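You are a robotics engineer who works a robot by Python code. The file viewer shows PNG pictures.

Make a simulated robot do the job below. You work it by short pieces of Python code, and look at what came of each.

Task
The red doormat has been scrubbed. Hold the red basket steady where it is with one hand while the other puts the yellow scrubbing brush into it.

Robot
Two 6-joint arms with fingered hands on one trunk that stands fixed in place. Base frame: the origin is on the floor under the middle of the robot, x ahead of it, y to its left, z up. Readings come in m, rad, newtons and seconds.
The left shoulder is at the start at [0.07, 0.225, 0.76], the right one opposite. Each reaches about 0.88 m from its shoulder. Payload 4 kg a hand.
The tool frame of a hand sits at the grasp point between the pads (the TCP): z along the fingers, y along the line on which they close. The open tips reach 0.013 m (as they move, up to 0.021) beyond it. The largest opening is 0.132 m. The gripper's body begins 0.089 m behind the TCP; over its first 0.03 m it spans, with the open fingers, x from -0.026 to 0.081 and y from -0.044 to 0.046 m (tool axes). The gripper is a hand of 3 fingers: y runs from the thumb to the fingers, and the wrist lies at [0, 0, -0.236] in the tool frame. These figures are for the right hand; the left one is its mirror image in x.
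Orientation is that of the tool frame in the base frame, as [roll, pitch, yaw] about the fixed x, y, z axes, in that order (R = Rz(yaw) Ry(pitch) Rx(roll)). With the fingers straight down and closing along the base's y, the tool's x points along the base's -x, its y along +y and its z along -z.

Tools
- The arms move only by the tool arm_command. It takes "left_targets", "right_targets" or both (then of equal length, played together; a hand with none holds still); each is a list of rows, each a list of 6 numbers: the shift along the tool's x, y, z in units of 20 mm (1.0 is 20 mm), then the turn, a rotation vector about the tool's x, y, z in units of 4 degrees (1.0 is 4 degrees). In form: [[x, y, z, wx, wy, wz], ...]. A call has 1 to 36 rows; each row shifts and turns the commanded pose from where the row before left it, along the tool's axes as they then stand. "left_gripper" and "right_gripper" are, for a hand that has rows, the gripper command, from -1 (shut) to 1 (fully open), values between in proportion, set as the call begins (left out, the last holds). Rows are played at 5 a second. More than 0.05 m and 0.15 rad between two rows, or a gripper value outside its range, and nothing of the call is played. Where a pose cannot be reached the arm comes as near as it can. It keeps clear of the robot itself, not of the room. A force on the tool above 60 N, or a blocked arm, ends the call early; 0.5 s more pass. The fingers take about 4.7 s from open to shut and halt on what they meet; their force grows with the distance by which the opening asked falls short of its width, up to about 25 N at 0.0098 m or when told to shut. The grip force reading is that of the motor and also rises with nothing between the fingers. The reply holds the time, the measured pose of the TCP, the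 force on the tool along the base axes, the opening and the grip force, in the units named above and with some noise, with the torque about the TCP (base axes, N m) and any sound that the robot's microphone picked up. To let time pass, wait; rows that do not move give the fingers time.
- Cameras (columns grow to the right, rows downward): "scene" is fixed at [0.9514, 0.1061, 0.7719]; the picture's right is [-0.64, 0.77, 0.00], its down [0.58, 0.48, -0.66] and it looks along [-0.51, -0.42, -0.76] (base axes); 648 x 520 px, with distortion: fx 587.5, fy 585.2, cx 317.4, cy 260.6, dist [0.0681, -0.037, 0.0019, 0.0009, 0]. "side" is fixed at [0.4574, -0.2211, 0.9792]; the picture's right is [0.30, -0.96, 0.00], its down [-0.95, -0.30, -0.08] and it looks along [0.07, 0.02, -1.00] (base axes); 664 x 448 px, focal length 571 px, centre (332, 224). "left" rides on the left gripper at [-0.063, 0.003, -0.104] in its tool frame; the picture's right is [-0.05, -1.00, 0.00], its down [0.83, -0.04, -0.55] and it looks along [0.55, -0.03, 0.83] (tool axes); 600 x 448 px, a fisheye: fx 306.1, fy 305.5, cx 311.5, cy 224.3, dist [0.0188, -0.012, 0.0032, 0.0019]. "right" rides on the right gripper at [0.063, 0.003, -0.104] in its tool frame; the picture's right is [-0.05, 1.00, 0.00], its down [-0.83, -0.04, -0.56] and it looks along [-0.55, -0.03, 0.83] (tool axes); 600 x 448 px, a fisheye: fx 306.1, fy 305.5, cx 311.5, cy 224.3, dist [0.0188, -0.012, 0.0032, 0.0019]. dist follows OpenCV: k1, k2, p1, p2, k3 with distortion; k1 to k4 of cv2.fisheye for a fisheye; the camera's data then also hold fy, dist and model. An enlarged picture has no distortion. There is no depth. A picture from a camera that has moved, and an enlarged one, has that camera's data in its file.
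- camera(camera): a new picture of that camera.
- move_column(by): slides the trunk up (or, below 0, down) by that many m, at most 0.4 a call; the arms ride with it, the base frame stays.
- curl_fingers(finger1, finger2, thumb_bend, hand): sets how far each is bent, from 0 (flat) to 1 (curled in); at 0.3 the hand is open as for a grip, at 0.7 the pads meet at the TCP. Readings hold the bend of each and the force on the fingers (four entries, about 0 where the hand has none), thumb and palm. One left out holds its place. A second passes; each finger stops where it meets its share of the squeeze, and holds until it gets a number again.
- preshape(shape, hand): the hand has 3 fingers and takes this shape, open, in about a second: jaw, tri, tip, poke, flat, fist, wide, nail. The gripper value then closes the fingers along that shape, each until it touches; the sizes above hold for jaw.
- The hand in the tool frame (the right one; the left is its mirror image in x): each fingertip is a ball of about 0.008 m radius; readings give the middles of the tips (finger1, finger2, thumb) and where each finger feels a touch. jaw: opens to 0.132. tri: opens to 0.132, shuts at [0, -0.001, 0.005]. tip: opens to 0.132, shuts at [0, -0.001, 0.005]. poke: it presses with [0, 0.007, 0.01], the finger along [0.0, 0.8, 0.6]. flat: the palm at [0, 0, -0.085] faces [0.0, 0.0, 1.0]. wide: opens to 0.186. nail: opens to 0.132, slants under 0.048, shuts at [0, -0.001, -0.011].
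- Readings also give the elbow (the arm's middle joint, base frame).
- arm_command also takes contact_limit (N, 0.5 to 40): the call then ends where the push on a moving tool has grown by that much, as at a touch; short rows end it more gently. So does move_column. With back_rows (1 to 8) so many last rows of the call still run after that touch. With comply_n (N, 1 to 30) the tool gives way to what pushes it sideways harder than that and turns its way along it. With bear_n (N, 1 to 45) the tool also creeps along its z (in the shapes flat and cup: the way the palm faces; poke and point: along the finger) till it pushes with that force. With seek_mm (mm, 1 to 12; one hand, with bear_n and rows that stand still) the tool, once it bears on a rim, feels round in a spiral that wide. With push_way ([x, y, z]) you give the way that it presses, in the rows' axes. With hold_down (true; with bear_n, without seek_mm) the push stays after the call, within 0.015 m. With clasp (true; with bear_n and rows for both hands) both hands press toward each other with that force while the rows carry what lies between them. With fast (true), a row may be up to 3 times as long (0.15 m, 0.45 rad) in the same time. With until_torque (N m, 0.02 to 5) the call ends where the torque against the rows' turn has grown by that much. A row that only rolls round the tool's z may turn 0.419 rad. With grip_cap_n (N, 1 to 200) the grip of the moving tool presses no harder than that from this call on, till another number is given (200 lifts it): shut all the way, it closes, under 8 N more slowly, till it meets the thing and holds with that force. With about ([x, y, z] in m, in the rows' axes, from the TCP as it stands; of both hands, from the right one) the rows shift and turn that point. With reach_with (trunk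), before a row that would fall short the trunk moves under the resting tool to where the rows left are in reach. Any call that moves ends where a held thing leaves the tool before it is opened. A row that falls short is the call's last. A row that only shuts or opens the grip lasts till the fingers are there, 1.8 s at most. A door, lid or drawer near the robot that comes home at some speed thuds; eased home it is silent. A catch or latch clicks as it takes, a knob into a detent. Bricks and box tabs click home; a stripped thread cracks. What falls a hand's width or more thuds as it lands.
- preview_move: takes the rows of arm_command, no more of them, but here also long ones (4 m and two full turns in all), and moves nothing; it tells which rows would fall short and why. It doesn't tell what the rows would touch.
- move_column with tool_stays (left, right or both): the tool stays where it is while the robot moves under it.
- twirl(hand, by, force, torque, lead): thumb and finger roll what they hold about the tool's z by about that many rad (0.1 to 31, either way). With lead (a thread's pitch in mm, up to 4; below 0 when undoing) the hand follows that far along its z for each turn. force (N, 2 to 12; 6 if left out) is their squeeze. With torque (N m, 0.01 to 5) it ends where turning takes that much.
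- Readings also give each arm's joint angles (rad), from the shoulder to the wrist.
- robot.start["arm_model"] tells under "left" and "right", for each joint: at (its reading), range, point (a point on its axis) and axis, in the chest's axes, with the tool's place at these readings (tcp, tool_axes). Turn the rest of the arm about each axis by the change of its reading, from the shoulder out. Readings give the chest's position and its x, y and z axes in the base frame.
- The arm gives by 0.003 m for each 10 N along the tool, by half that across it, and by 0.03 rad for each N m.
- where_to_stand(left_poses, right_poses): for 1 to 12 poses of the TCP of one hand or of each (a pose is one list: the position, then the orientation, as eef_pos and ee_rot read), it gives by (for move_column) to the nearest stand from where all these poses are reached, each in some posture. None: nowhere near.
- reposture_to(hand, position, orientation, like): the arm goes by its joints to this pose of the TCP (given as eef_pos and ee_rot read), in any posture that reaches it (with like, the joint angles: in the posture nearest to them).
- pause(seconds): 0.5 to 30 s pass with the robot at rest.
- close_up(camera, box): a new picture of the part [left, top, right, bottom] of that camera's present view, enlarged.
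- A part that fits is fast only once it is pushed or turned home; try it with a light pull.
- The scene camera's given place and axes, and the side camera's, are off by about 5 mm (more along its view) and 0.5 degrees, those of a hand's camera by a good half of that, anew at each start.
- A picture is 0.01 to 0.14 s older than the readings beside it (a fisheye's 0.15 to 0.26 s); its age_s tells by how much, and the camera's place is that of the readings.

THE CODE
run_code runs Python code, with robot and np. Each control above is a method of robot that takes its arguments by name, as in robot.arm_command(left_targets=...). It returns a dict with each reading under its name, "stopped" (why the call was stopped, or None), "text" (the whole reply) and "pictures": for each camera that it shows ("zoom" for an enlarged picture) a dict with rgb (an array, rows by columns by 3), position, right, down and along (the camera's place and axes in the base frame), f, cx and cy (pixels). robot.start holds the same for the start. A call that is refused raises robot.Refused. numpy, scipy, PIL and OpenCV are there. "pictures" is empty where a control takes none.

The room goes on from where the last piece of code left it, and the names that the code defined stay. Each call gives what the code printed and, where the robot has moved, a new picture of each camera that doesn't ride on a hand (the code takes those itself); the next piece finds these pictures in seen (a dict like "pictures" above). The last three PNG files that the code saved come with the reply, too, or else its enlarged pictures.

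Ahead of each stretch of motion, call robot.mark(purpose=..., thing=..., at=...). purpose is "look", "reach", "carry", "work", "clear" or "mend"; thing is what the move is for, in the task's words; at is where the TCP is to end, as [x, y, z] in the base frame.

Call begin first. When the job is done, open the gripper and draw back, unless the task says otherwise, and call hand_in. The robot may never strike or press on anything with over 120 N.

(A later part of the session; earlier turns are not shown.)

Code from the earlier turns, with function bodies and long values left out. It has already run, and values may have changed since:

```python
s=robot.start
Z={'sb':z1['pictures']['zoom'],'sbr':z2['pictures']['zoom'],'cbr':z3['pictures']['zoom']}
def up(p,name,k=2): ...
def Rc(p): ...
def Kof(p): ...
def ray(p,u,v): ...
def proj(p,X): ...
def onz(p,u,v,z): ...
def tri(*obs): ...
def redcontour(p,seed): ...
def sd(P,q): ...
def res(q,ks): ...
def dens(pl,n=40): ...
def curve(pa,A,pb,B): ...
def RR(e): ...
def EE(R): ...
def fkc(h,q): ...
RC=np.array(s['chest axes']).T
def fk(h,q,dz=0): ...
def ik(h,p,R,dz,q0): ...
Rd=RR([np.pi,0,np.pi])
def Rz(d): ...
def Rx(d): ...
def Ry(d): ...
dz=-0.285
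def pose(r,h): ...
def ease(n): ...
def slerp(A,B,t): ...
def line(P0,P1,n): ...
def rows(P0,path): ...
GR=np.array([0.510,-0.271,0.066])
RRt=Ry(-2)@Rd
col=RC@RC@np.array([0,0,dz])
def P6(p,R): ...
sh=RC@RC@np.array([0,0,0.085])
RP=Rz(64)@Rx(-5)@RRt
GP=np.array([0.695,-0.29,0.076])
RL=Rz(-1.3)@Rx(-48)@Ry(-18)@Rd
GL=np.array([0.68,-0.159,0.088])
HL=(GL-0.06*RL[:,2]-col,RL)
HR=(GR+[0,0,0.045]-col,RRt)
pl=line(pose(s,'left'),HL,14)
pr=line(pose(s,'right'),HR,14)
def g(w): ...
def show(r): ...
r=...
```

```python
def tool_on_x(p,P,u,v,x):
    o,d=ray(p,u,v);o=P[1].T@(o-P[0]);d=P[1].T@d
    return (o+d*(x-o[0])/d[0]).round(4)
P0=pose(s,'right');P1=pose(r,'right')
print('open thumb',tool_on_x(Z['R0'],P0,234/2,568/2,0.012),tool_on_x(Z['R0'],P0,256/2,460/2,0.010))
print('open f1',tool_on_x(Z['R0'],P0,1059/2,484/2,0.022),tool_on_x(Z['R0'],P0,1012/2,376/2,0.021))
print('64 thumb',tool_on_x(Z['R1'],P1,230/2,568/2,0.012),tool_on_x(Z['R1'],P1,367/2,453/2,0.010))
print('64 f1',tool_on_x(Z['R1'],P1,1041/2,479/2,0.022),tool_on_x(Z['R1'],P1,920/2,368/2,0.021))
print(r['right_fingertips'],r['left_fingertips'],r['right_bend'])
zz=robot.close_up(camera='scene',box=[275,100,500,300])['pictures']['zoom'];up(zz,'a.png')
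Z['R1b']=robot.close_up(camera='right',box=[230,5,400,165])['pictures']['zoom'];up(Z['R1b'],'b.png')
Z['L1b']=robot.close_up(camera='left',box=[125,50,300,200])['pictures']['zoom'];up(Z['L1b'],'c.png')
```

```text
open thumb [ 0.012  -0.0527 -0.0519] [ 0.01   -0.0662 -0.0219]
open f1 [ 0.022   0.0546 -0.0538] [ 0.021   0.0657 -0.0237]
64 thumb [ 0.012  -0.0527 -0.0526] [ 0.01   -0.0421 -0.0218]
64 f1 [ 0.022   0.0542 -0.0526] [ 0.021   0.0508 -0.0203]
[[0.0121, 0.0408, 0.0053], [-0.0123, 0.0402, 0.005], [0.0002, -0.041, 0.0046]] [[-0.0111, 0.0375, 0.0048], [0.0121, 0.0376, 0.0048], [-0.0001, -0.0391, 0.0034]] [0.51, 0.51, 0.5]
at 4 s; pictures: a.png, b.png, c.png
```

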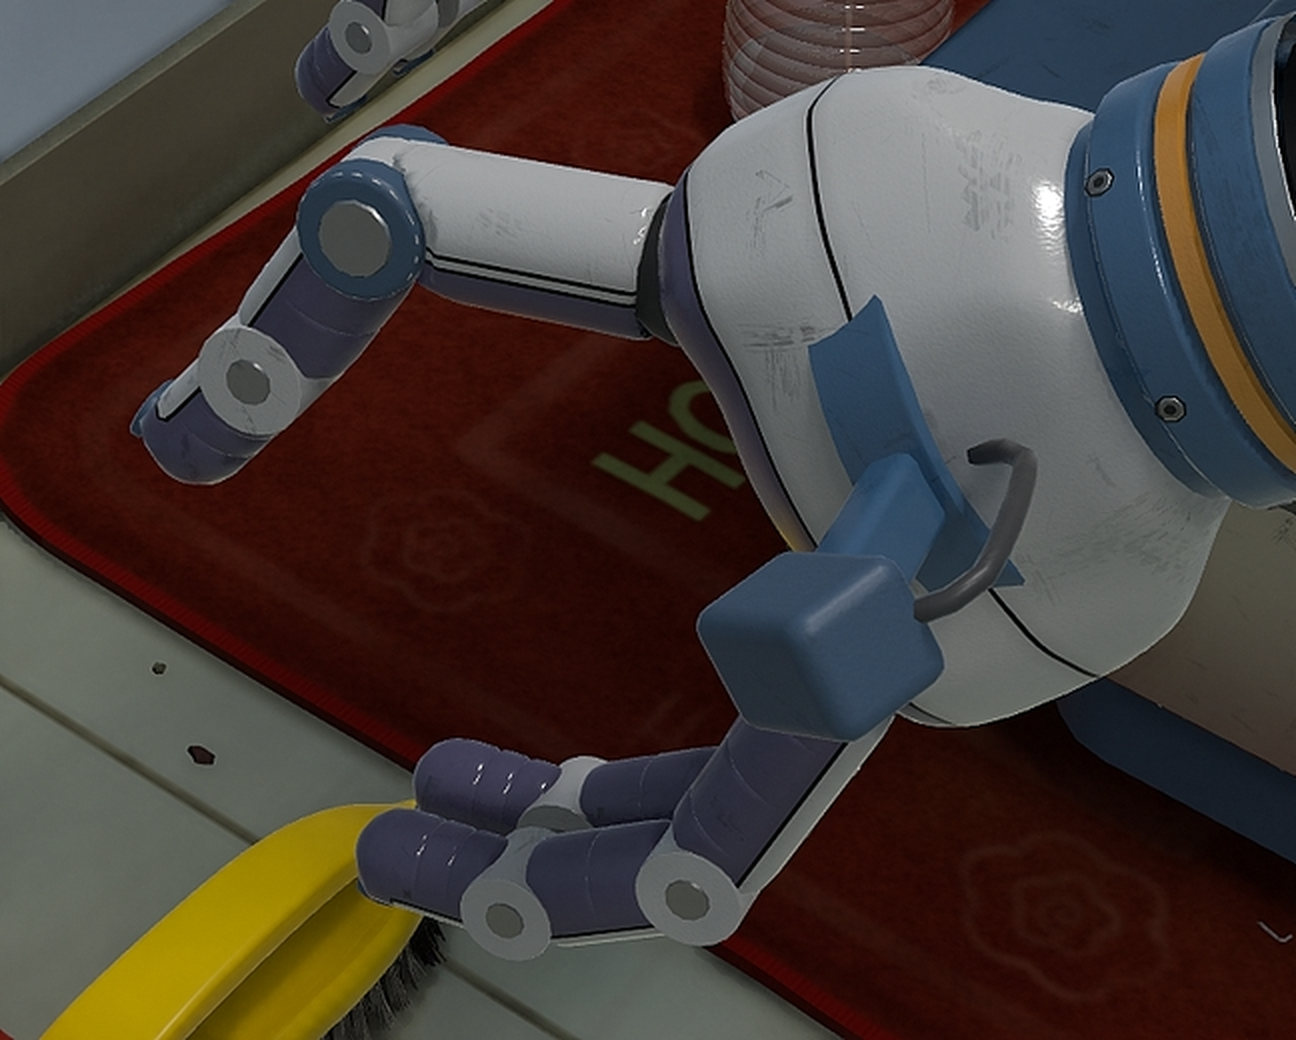

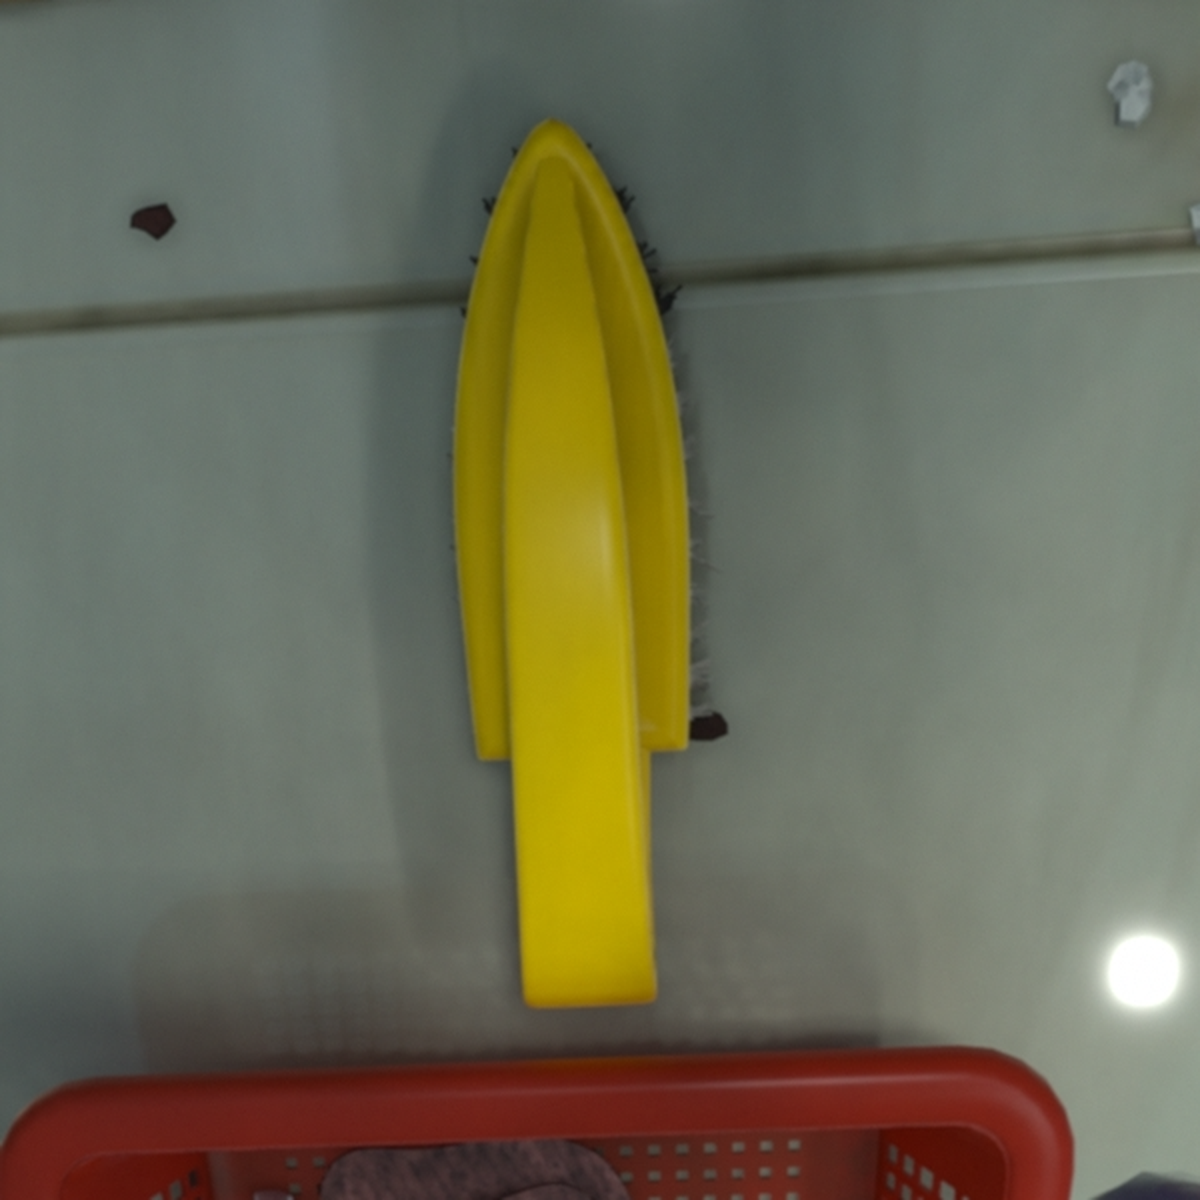

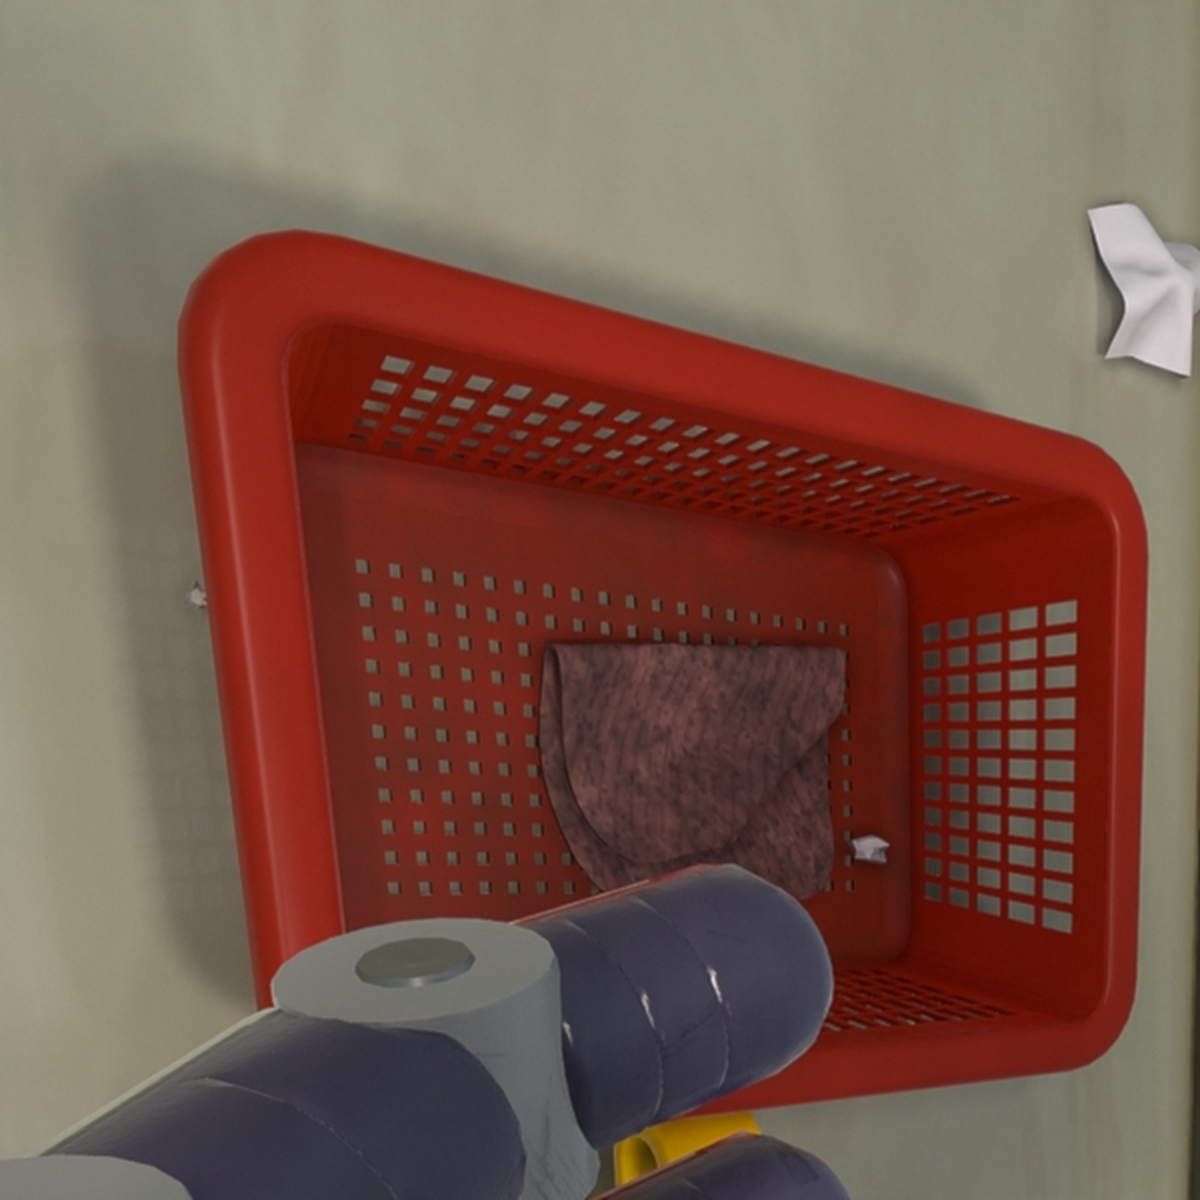

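```python
robot.mark(purpose='reach',thing='red basket (left hand) and yellow scrubbing brush (right hand)',at=(HR[0]+col).tolist())
r=robot.move_column(by=-0.285)
show(r);print(HL[0]+col,HR[0]+col)
Z['R2']=robot.camera(camera='right')['pictures']['right'];Z['L2']=robot.camera(camera='left')['pictures']['left']
up(Z['R2'],'a.png');up(Z['L2'],'b.png')
Z['c2']=robot.close_up(camera='scene',box=[255,195,400,340])['pictures']['zoom'];up(Z['c2'],'c.png')
```

```text
t 7.9 stopped None [-0.008, 0.832] [0.9998, 0.0001, -0.0192]
left eef_pos=[0.676, -0.1165, 0.1289] ee_rot=[-2.28, 0.208, -2.929] ft_force=[-0.2, 0.8, -0.6] opening=0.0604 gripper_force=0.1 finger forces=[0.0, 0.0, 0.0, 0.1, 0.1, 0.0] joint angles=[1.77, -0.342, 0.0, 1.023, 1.552, -0.661, 0.749]
right eef_pos=[0.5174, -0.2724, 0.1099] ee_rot=[-3.138, 0.04, 3.137] ft_force=[-0.4, 0.5, 0.3] opening=0.0643 gripper_force=0.0 finger forces=[0.0, 0.0, 0.0, 0.0, 0.0, 0.0] joint angles=[2.189, 0.161, 0.0, 1.773, -0.255, -0.36, -1.464]
[ 0.6624 -0.1162  0.1262] [ 0.51  -0.271  0.111]
at 8 s; pictures: scene, side, a.png, b.png, c.png
```

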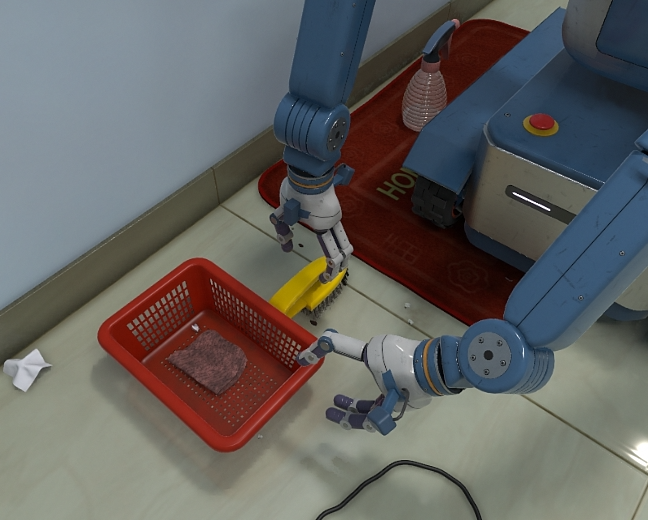

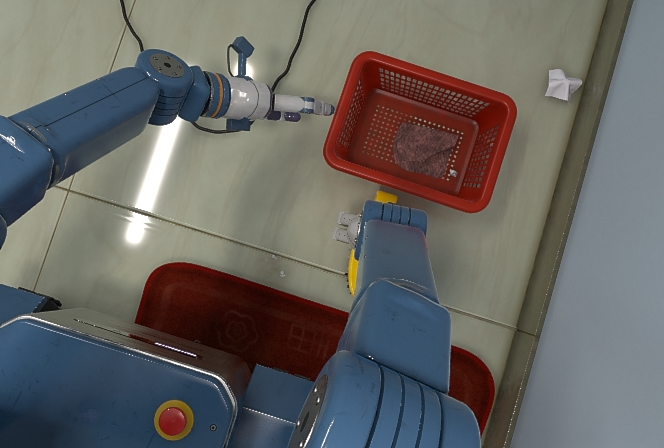

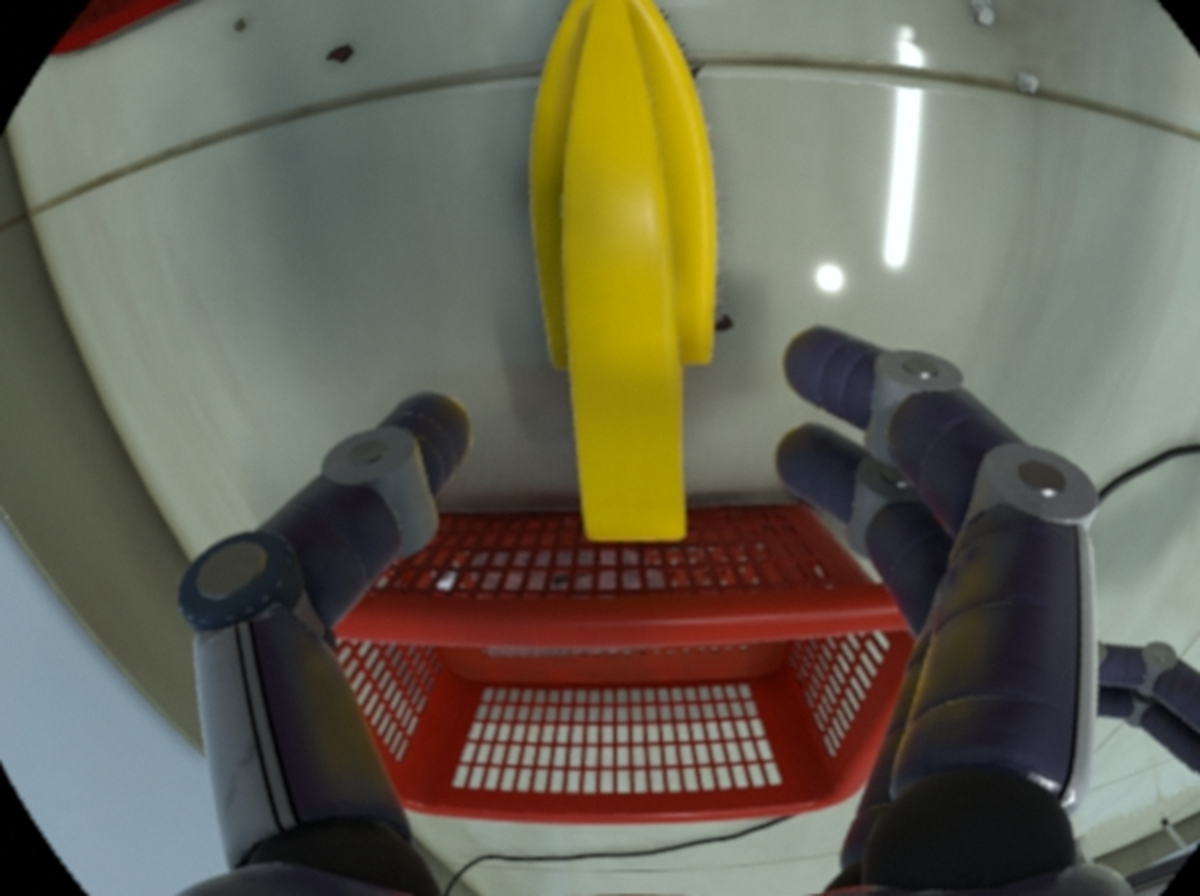

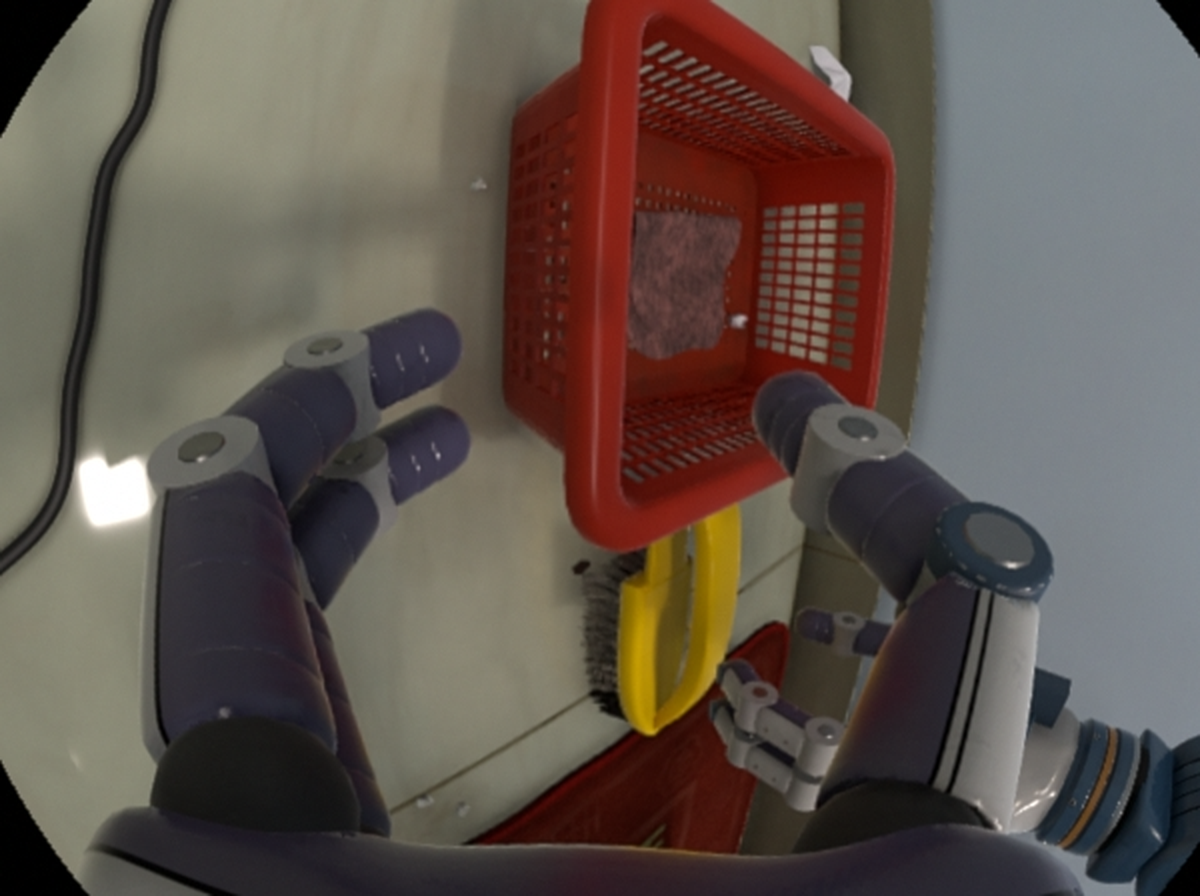

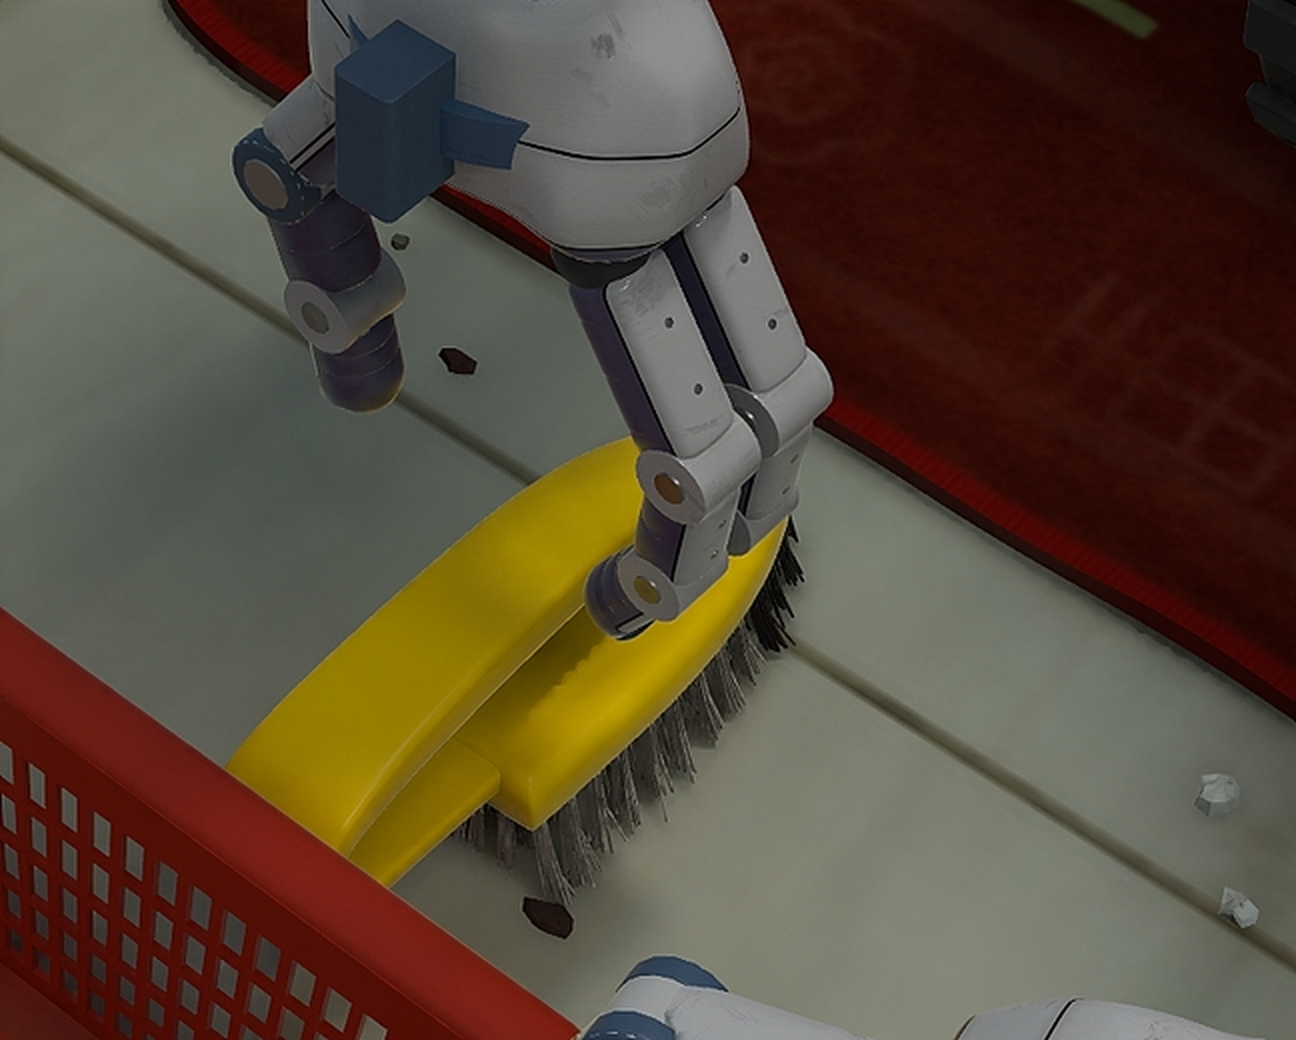

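```python
Z['L2b']=robot.close_up(camera='left',box=[275,235,415,385])['pictures']['zoom'];up(Z['L2b'],'a.png')
Z['L2r']=robot.close_up(camera='left',box=[240,130,380,285])['pictures']['zoom'];up(Z['L2r'],'b.png')
Z['R2b']=robot.close_up(camera='right',box=[230,160,400,340])['pictures']['zoom'];up(Z['R2b'],'c.png')
def plane_line(p,a,b,x):
    o,d1=ray(p,*a);_,d2=ray(p,*b);n=np.cross(d1,d2)
    return [round(float(o[1]-(n[0]*(x-o[0])+n[2]*(z-o[2]))/n[1]),4) for z in(0.08,0.085,0.09,0.095,0.10)]
h2=lambda u,v:(u/2,v/2)
print('y at z=.08 .085 .09 .095 .10')
print('L1 outer',plane_line(Z['L1b'],h2(183,420),h2(253,950),0.68))
print('L2 outer',plane_line(Z['L2'],h2(574,200),h2(564,460),0.68))
print('L0 outer',plane_line(Z['Lb'],h2(245,0),h2(168,280),0.68))
print('L1 inner',plane_line(Z['L1b'],h2(291,420),h2(343,920),0.68))
print('L2 inner',plane_line(Z['L2'],h2(634,200),h2(621,460),0.68))
print('L0 inner',plane_line(Z['Lb'],h2(363,0),h2(280,275),0.68))
print('R1 outer',plane_line(Z['R1'],h2(793,320),h2(780,440),0.68))
print('R1 inner',plane_line(Z['R1'],h2(772,320),h2(760,440),0.68))
for q in[(563,220),(669,220),(566,300),(678,300),(570,380),(683,380),(578,480),(686,480)]: print(q,onz(Z['R2'],*h2(*q),0.069))
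print(proj(Z['R2'],np.array(r['right_eef_pos'])+np.array(r['right_fingertips'])@RR(r['right_ee_rot']).T)*2)
print(proj(Z['L2'],np.array(r['left_eef_pos'])+np.array(r['left_fingertips'])@RR(r['left_ee_rot']).T)*2)
print(proj(Z['L2b'],np.array(r['right_eef_pos'])+np.array(r['right_fingertips'])@RR(r['right_ee_rot']).T)*2)
print(proj(Z['c2'],np.array(r['right_eef_pos'])+np.array(r['right_fingertips'])@RR(r['right_ee_rot']).T)*2)
```

```text
y at z=.08 .085 .09 .095 .10
L1 outer [-0.1514, -0.1499, -0.1484, -0.1468, -0.1453]
L2 outer [-0.1482, -0.1434, -0.1386, -0.1337, -0.1289]
L0 outer [-0.1501, -0.1482, -0.1463, -0.1444, -0.1425]
L1 inner [-0.1712, -0.1694, -0.1677, -0.1659, -0.1641]
L2 inner [-0.1744, -0.1686, -0.1627, -0.1568, -0.151]
L0 inner [-0.1713, -0.1692, -0.167, -0.1649, -0.1627]
R1 outer [-0.1487, -0.1501, -0.1516, -0.153, -0.1545]
R1 inner [-0.1656, -0.1668, -0.1681, -0.1694, -0.1706]
(563, 220) [ 0.4885 -0.2834  0.069 ]
(669, 220) [ 0.4899 -0.2582  0.069 ]
(566, 300) [ 0.5094 -0.2846  0.069 ]
(678, 300) [ 0.511  -0.2564  0.069 ]
(570, 380) [ 0.5328 -0.2859  0.069 ]
(683, 380) [ 0.5345 -0.2553  0.069 ]
(578, 480) [ 0.5677 -0.2871  0.069 ]
(686, 480) [ 0.5695 -0.2543  0.069 ]
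[[812.3328 338.7398]
 [798.6749 440.359 ]
 [424.2187 408.7621]]
[[439.0463 350.1121]
 [449.1157 445.4623]
 [805.0916 416.8908]]
[[ 727.0918  930.0144]
 [ 756.1664  771.7283]
 [1018.803   586.5262]]
[[684.7855 545.5437]
 [607.9579 610.4733]
 [351.9254 386.3392]]
at 8 s; pictures: a.png, b.png, c.png
```

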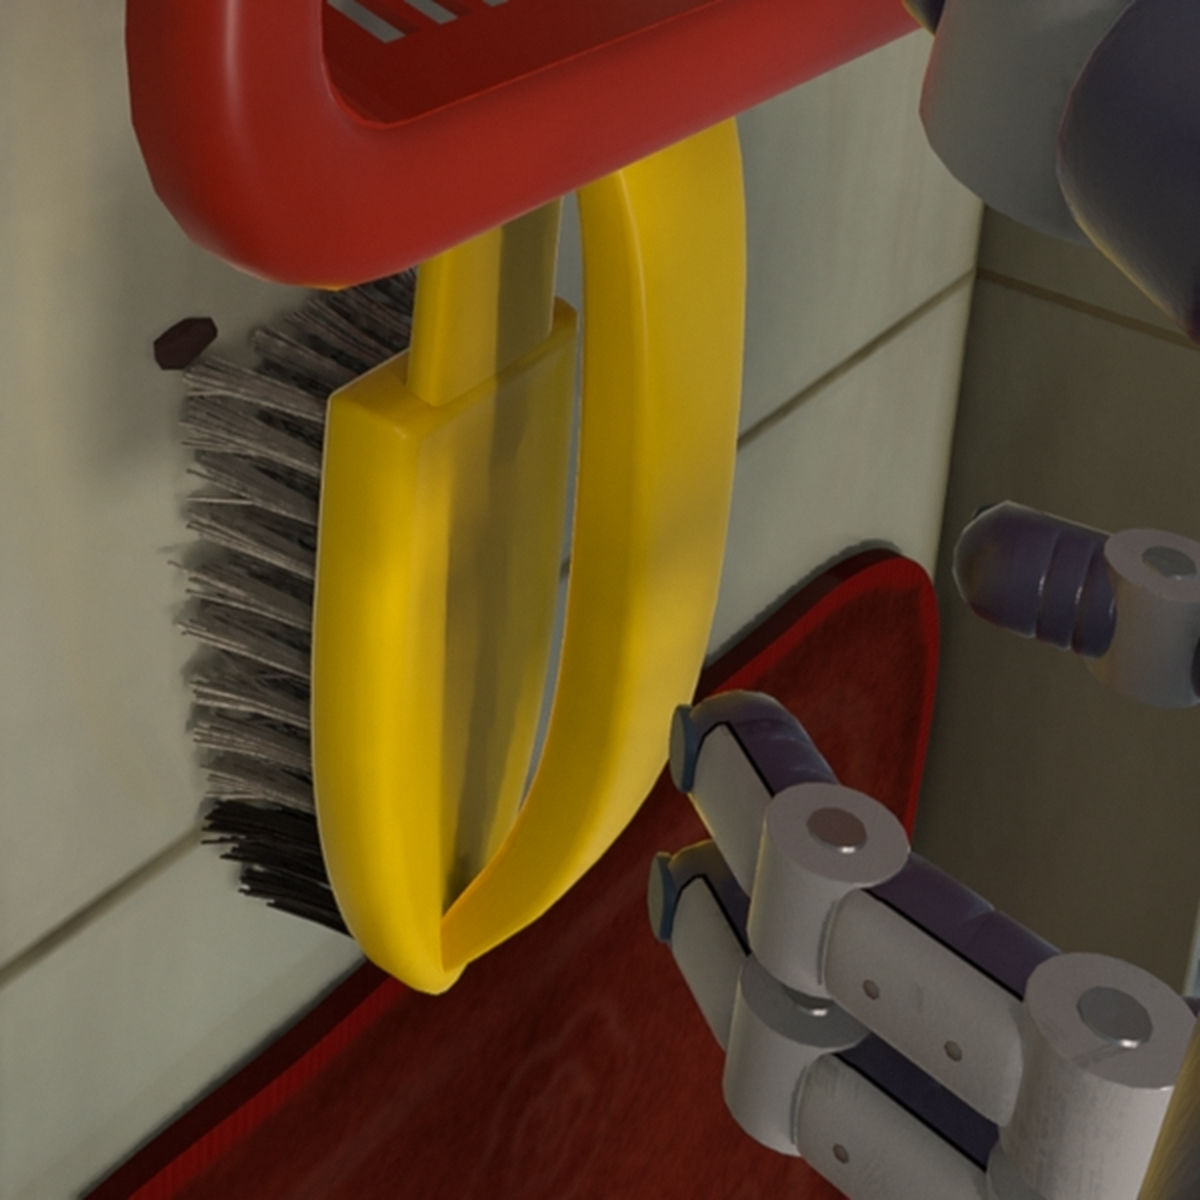

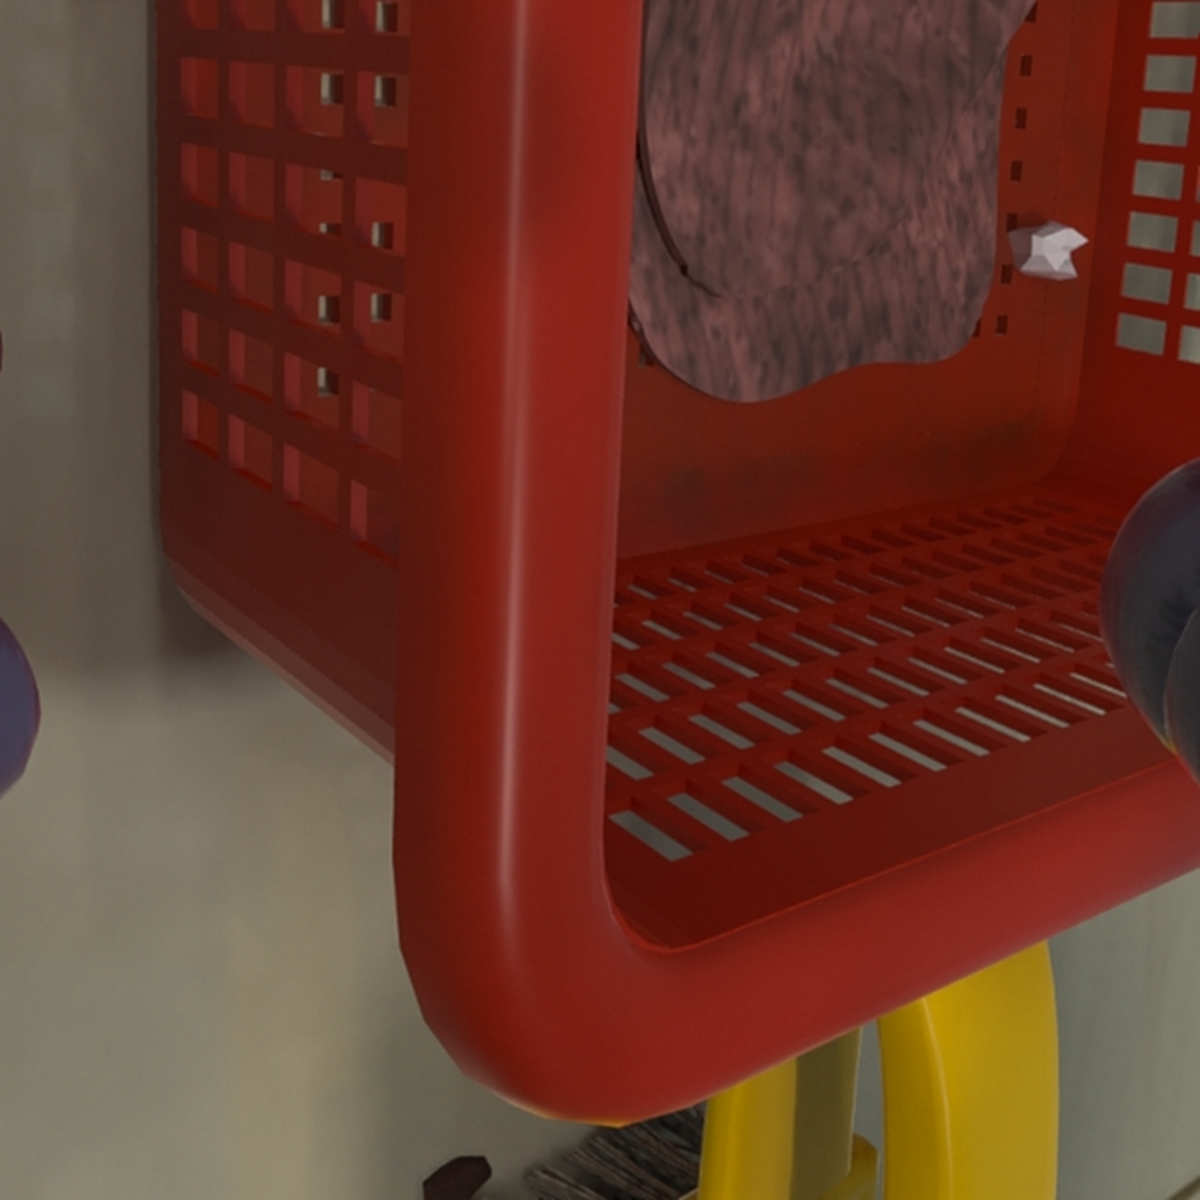

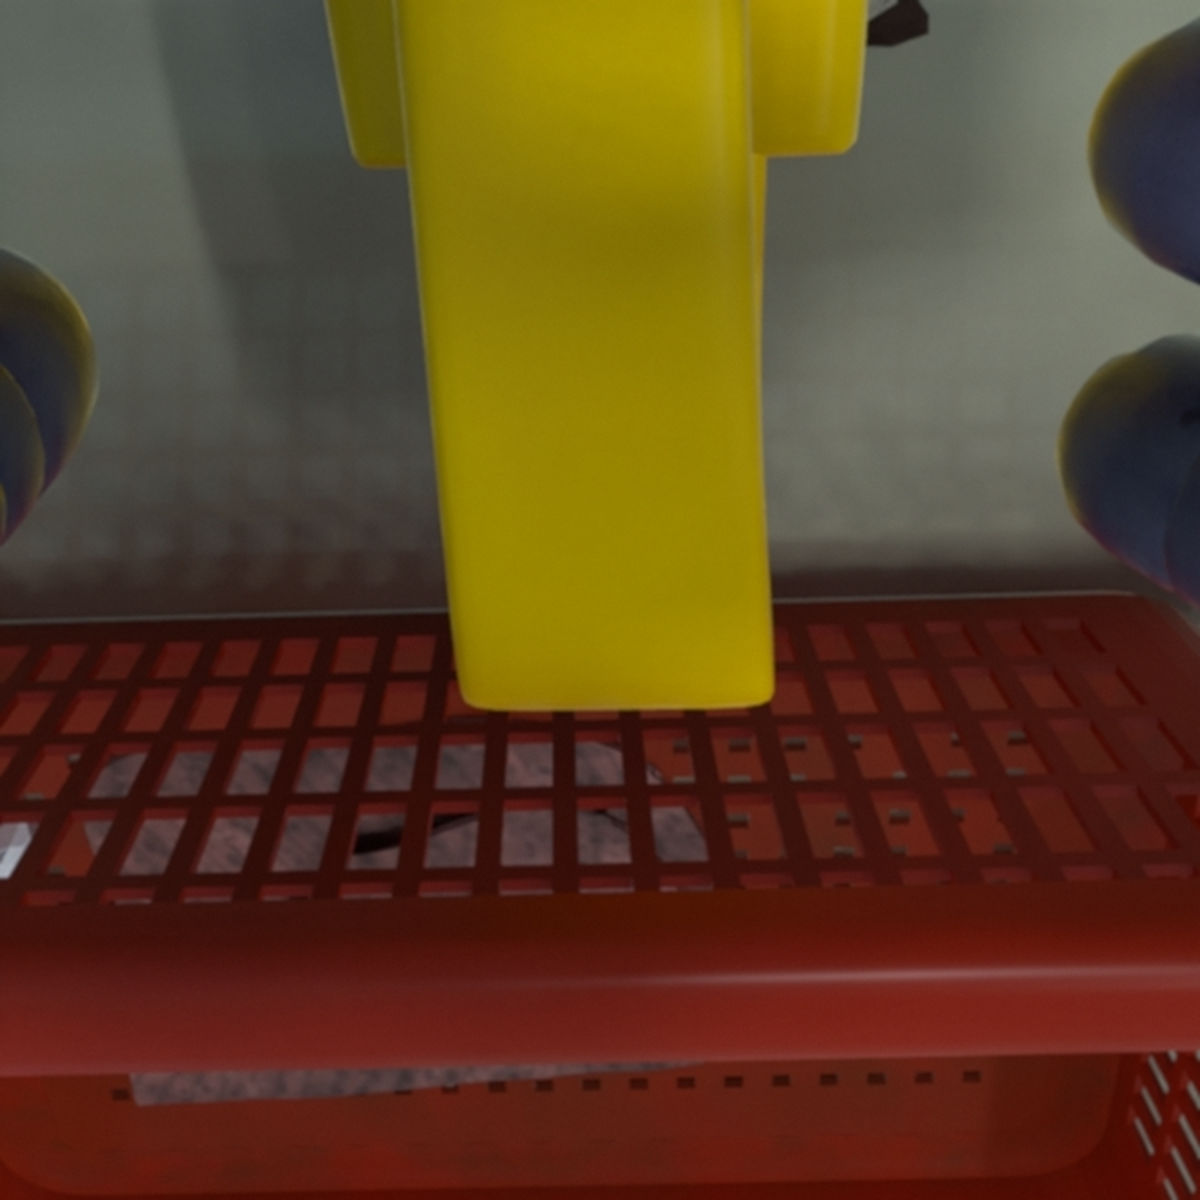

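```python
print('L2 outer',plane_line(Z['L2'],h2(584,203),h2(574,463),0.68))
print('L2 inner',plane_line(Z['L2'],h2(644,203),h2(631,463),0.68))
def ony(p,u,v,y):
    o,d=ray(p,u,v); return o+d*(y-o[1])/d[1]
for q in[(583,400),(574,560),(558,700),(520,810)]: print('bottom',ony(Z['L2b'],*h2(q[0]+16,q[1]+22),-0.256),ony(Z['L2b'],*h2(*q),-0.256))
for q in[(646,400),(640,560),(622,730),(592,850)]: print('top',ony(Z['L2b'],*h2(q[0]+16,q[1]+22),-0.256),ony(Z['L2b'],*h2(*q),-0.256))
for q in[(455,738),(520,668),(580,608)]: print('c bottom',ony(Z['c2'],*h2(q[0]-10,q[1]+14),-0.256))
for q in[(450,705),(515,635),(580,575)]: print('c top',ony(Z['c2'],*h2(q[0]-10,q[1]+14),-0.256))
def onx(p,u,v,x):
    o,d=ray(p,u,v); return o+d*(x-o[0])/d[0]
print('near rim from R2: lip bottom',onx(Z['R2b'],*h2(600,893),0.604),'inner top',onx(Z['R2b'],*h2(600,1063),0.620))
print('base corners',tri((Z['R2b'],*h2(852,150)),(Z['R1b'],*h2(687,748)),(Z['L2b'],*h2(408+16,432+22))))
PL=pose(r,'left');print(PL[1].T@(np.array([0.68,-0.159,0.085])-PL[0]))
```

```text
L2 outer [-0.1524, -0.1474, -0.1424, -0.1374, -0.1324]
L2 inner [-0.1796, -0.1735, -0.1675, -0.1614, -0.1554]
bottom [ 0.5525 -0.256   0.0637] [ 0.5548 -0.256   0.0607]
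bottom [ 0.5266 -0.256   0.0643] [ 0.5289 -0.256   0.0613]
bottom [ 0.5022 -0.256   0.0634] [ 0.5044 -0.256   0.0604]
bottom [ 0.4795 -0.256   0.0582] [ 0.4817 -0.256   0.055 ]
top [ 0.5566 -0.256   0.0738] [ 0.5589 -0.256   0.071 ]
top [ 0.5317 -0.256   0.0751] [ 0.5339 -0.256   0.0722]
top [ 0.503  -0.256   0.0747] [ 0.5052 -0.256   0.0717]
top [ 0.48   -0.256   0.0714] [ 0.4821 -0.256   0.0683]
c bottom [ 0.555  -0.256   0.0628]
c bottom [ 0.5336 -0.256   0.0657]
c bottom [ 0.5135 -0.256   0.0668]
c top [ 0.5561 -0.256   0.0754]
c top [ 0.535  -0.256   0.0784]
c top [ 0.5134 -0.256   0.078 ]
near rim from R2: lip bottom [ 0.604  -0.2728  0.0853] inner top [ 0.62   -0.2737  0.0939]
base corners (array([ 0.5446, -0.2439,  0.0424]), [0.0006, 0.0011, 0.0009])
[0.014  0.0042 0.0595]
at 8 s; pictures: none, as the robot has not moved
```

```python
GL=np.array([0.685,-0.159,0.0875])
PL=pose(r,'left')
rl=rows(PL,line(PL,(GL,RL),6))
print(robot.preview_move(left_targets=rl)['text'].split('\n')[0])
robot.mark(purpose='reach',thing='red basket',at=GL.tolist())
r=robot.arm_command(left_targets=rl,left_gripper=g(0.038))
show(r)
Z['L3']=robot.camera(camera='left')['pictures']['left'];up(Z['L3'],'a.png')
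Z['c3']=robot.close_up(camera='scene',box=[235,320,365,440])['pictures']['zoom'];up(Z['c3'],'b.png')
```

```text
every row is in reach
t 9.6 stopped None [-0.008, 0.832] [0.9998, 0.0, -0.0191]
left eef_pos=[0.6832, -0.1592, 0.0867] ee_rot=[-2.281, 0.205, -2.93] ft_force=[-0.4, 0.9, -0.2] opening=0.0379 gripper_force=0.1 finger forces=[0.0, 0.0, 0.1, 0.1, 0.0, 0.1] joint angles=[1.527, -0.374, 0.0, 0.667, 1.326, -0.595, 0.984]
right eef_pos=[0.5174, -0.2724, 0.1096] ee_rot=[-3.138, 0.04, 3.137] ft_force=[0.0, 0.7, -0.6] opening=0.0643 gripper_force=0.0 finger forces=[0.0, 0.0, 0.0, 0.0, 0.0, 0.0] joint angles=[2.187, 0.161, 0.0, 1.773, -0.255, -0.358, -1.464]
at 10 s; pictures: scene, side, a.png, b.png
```

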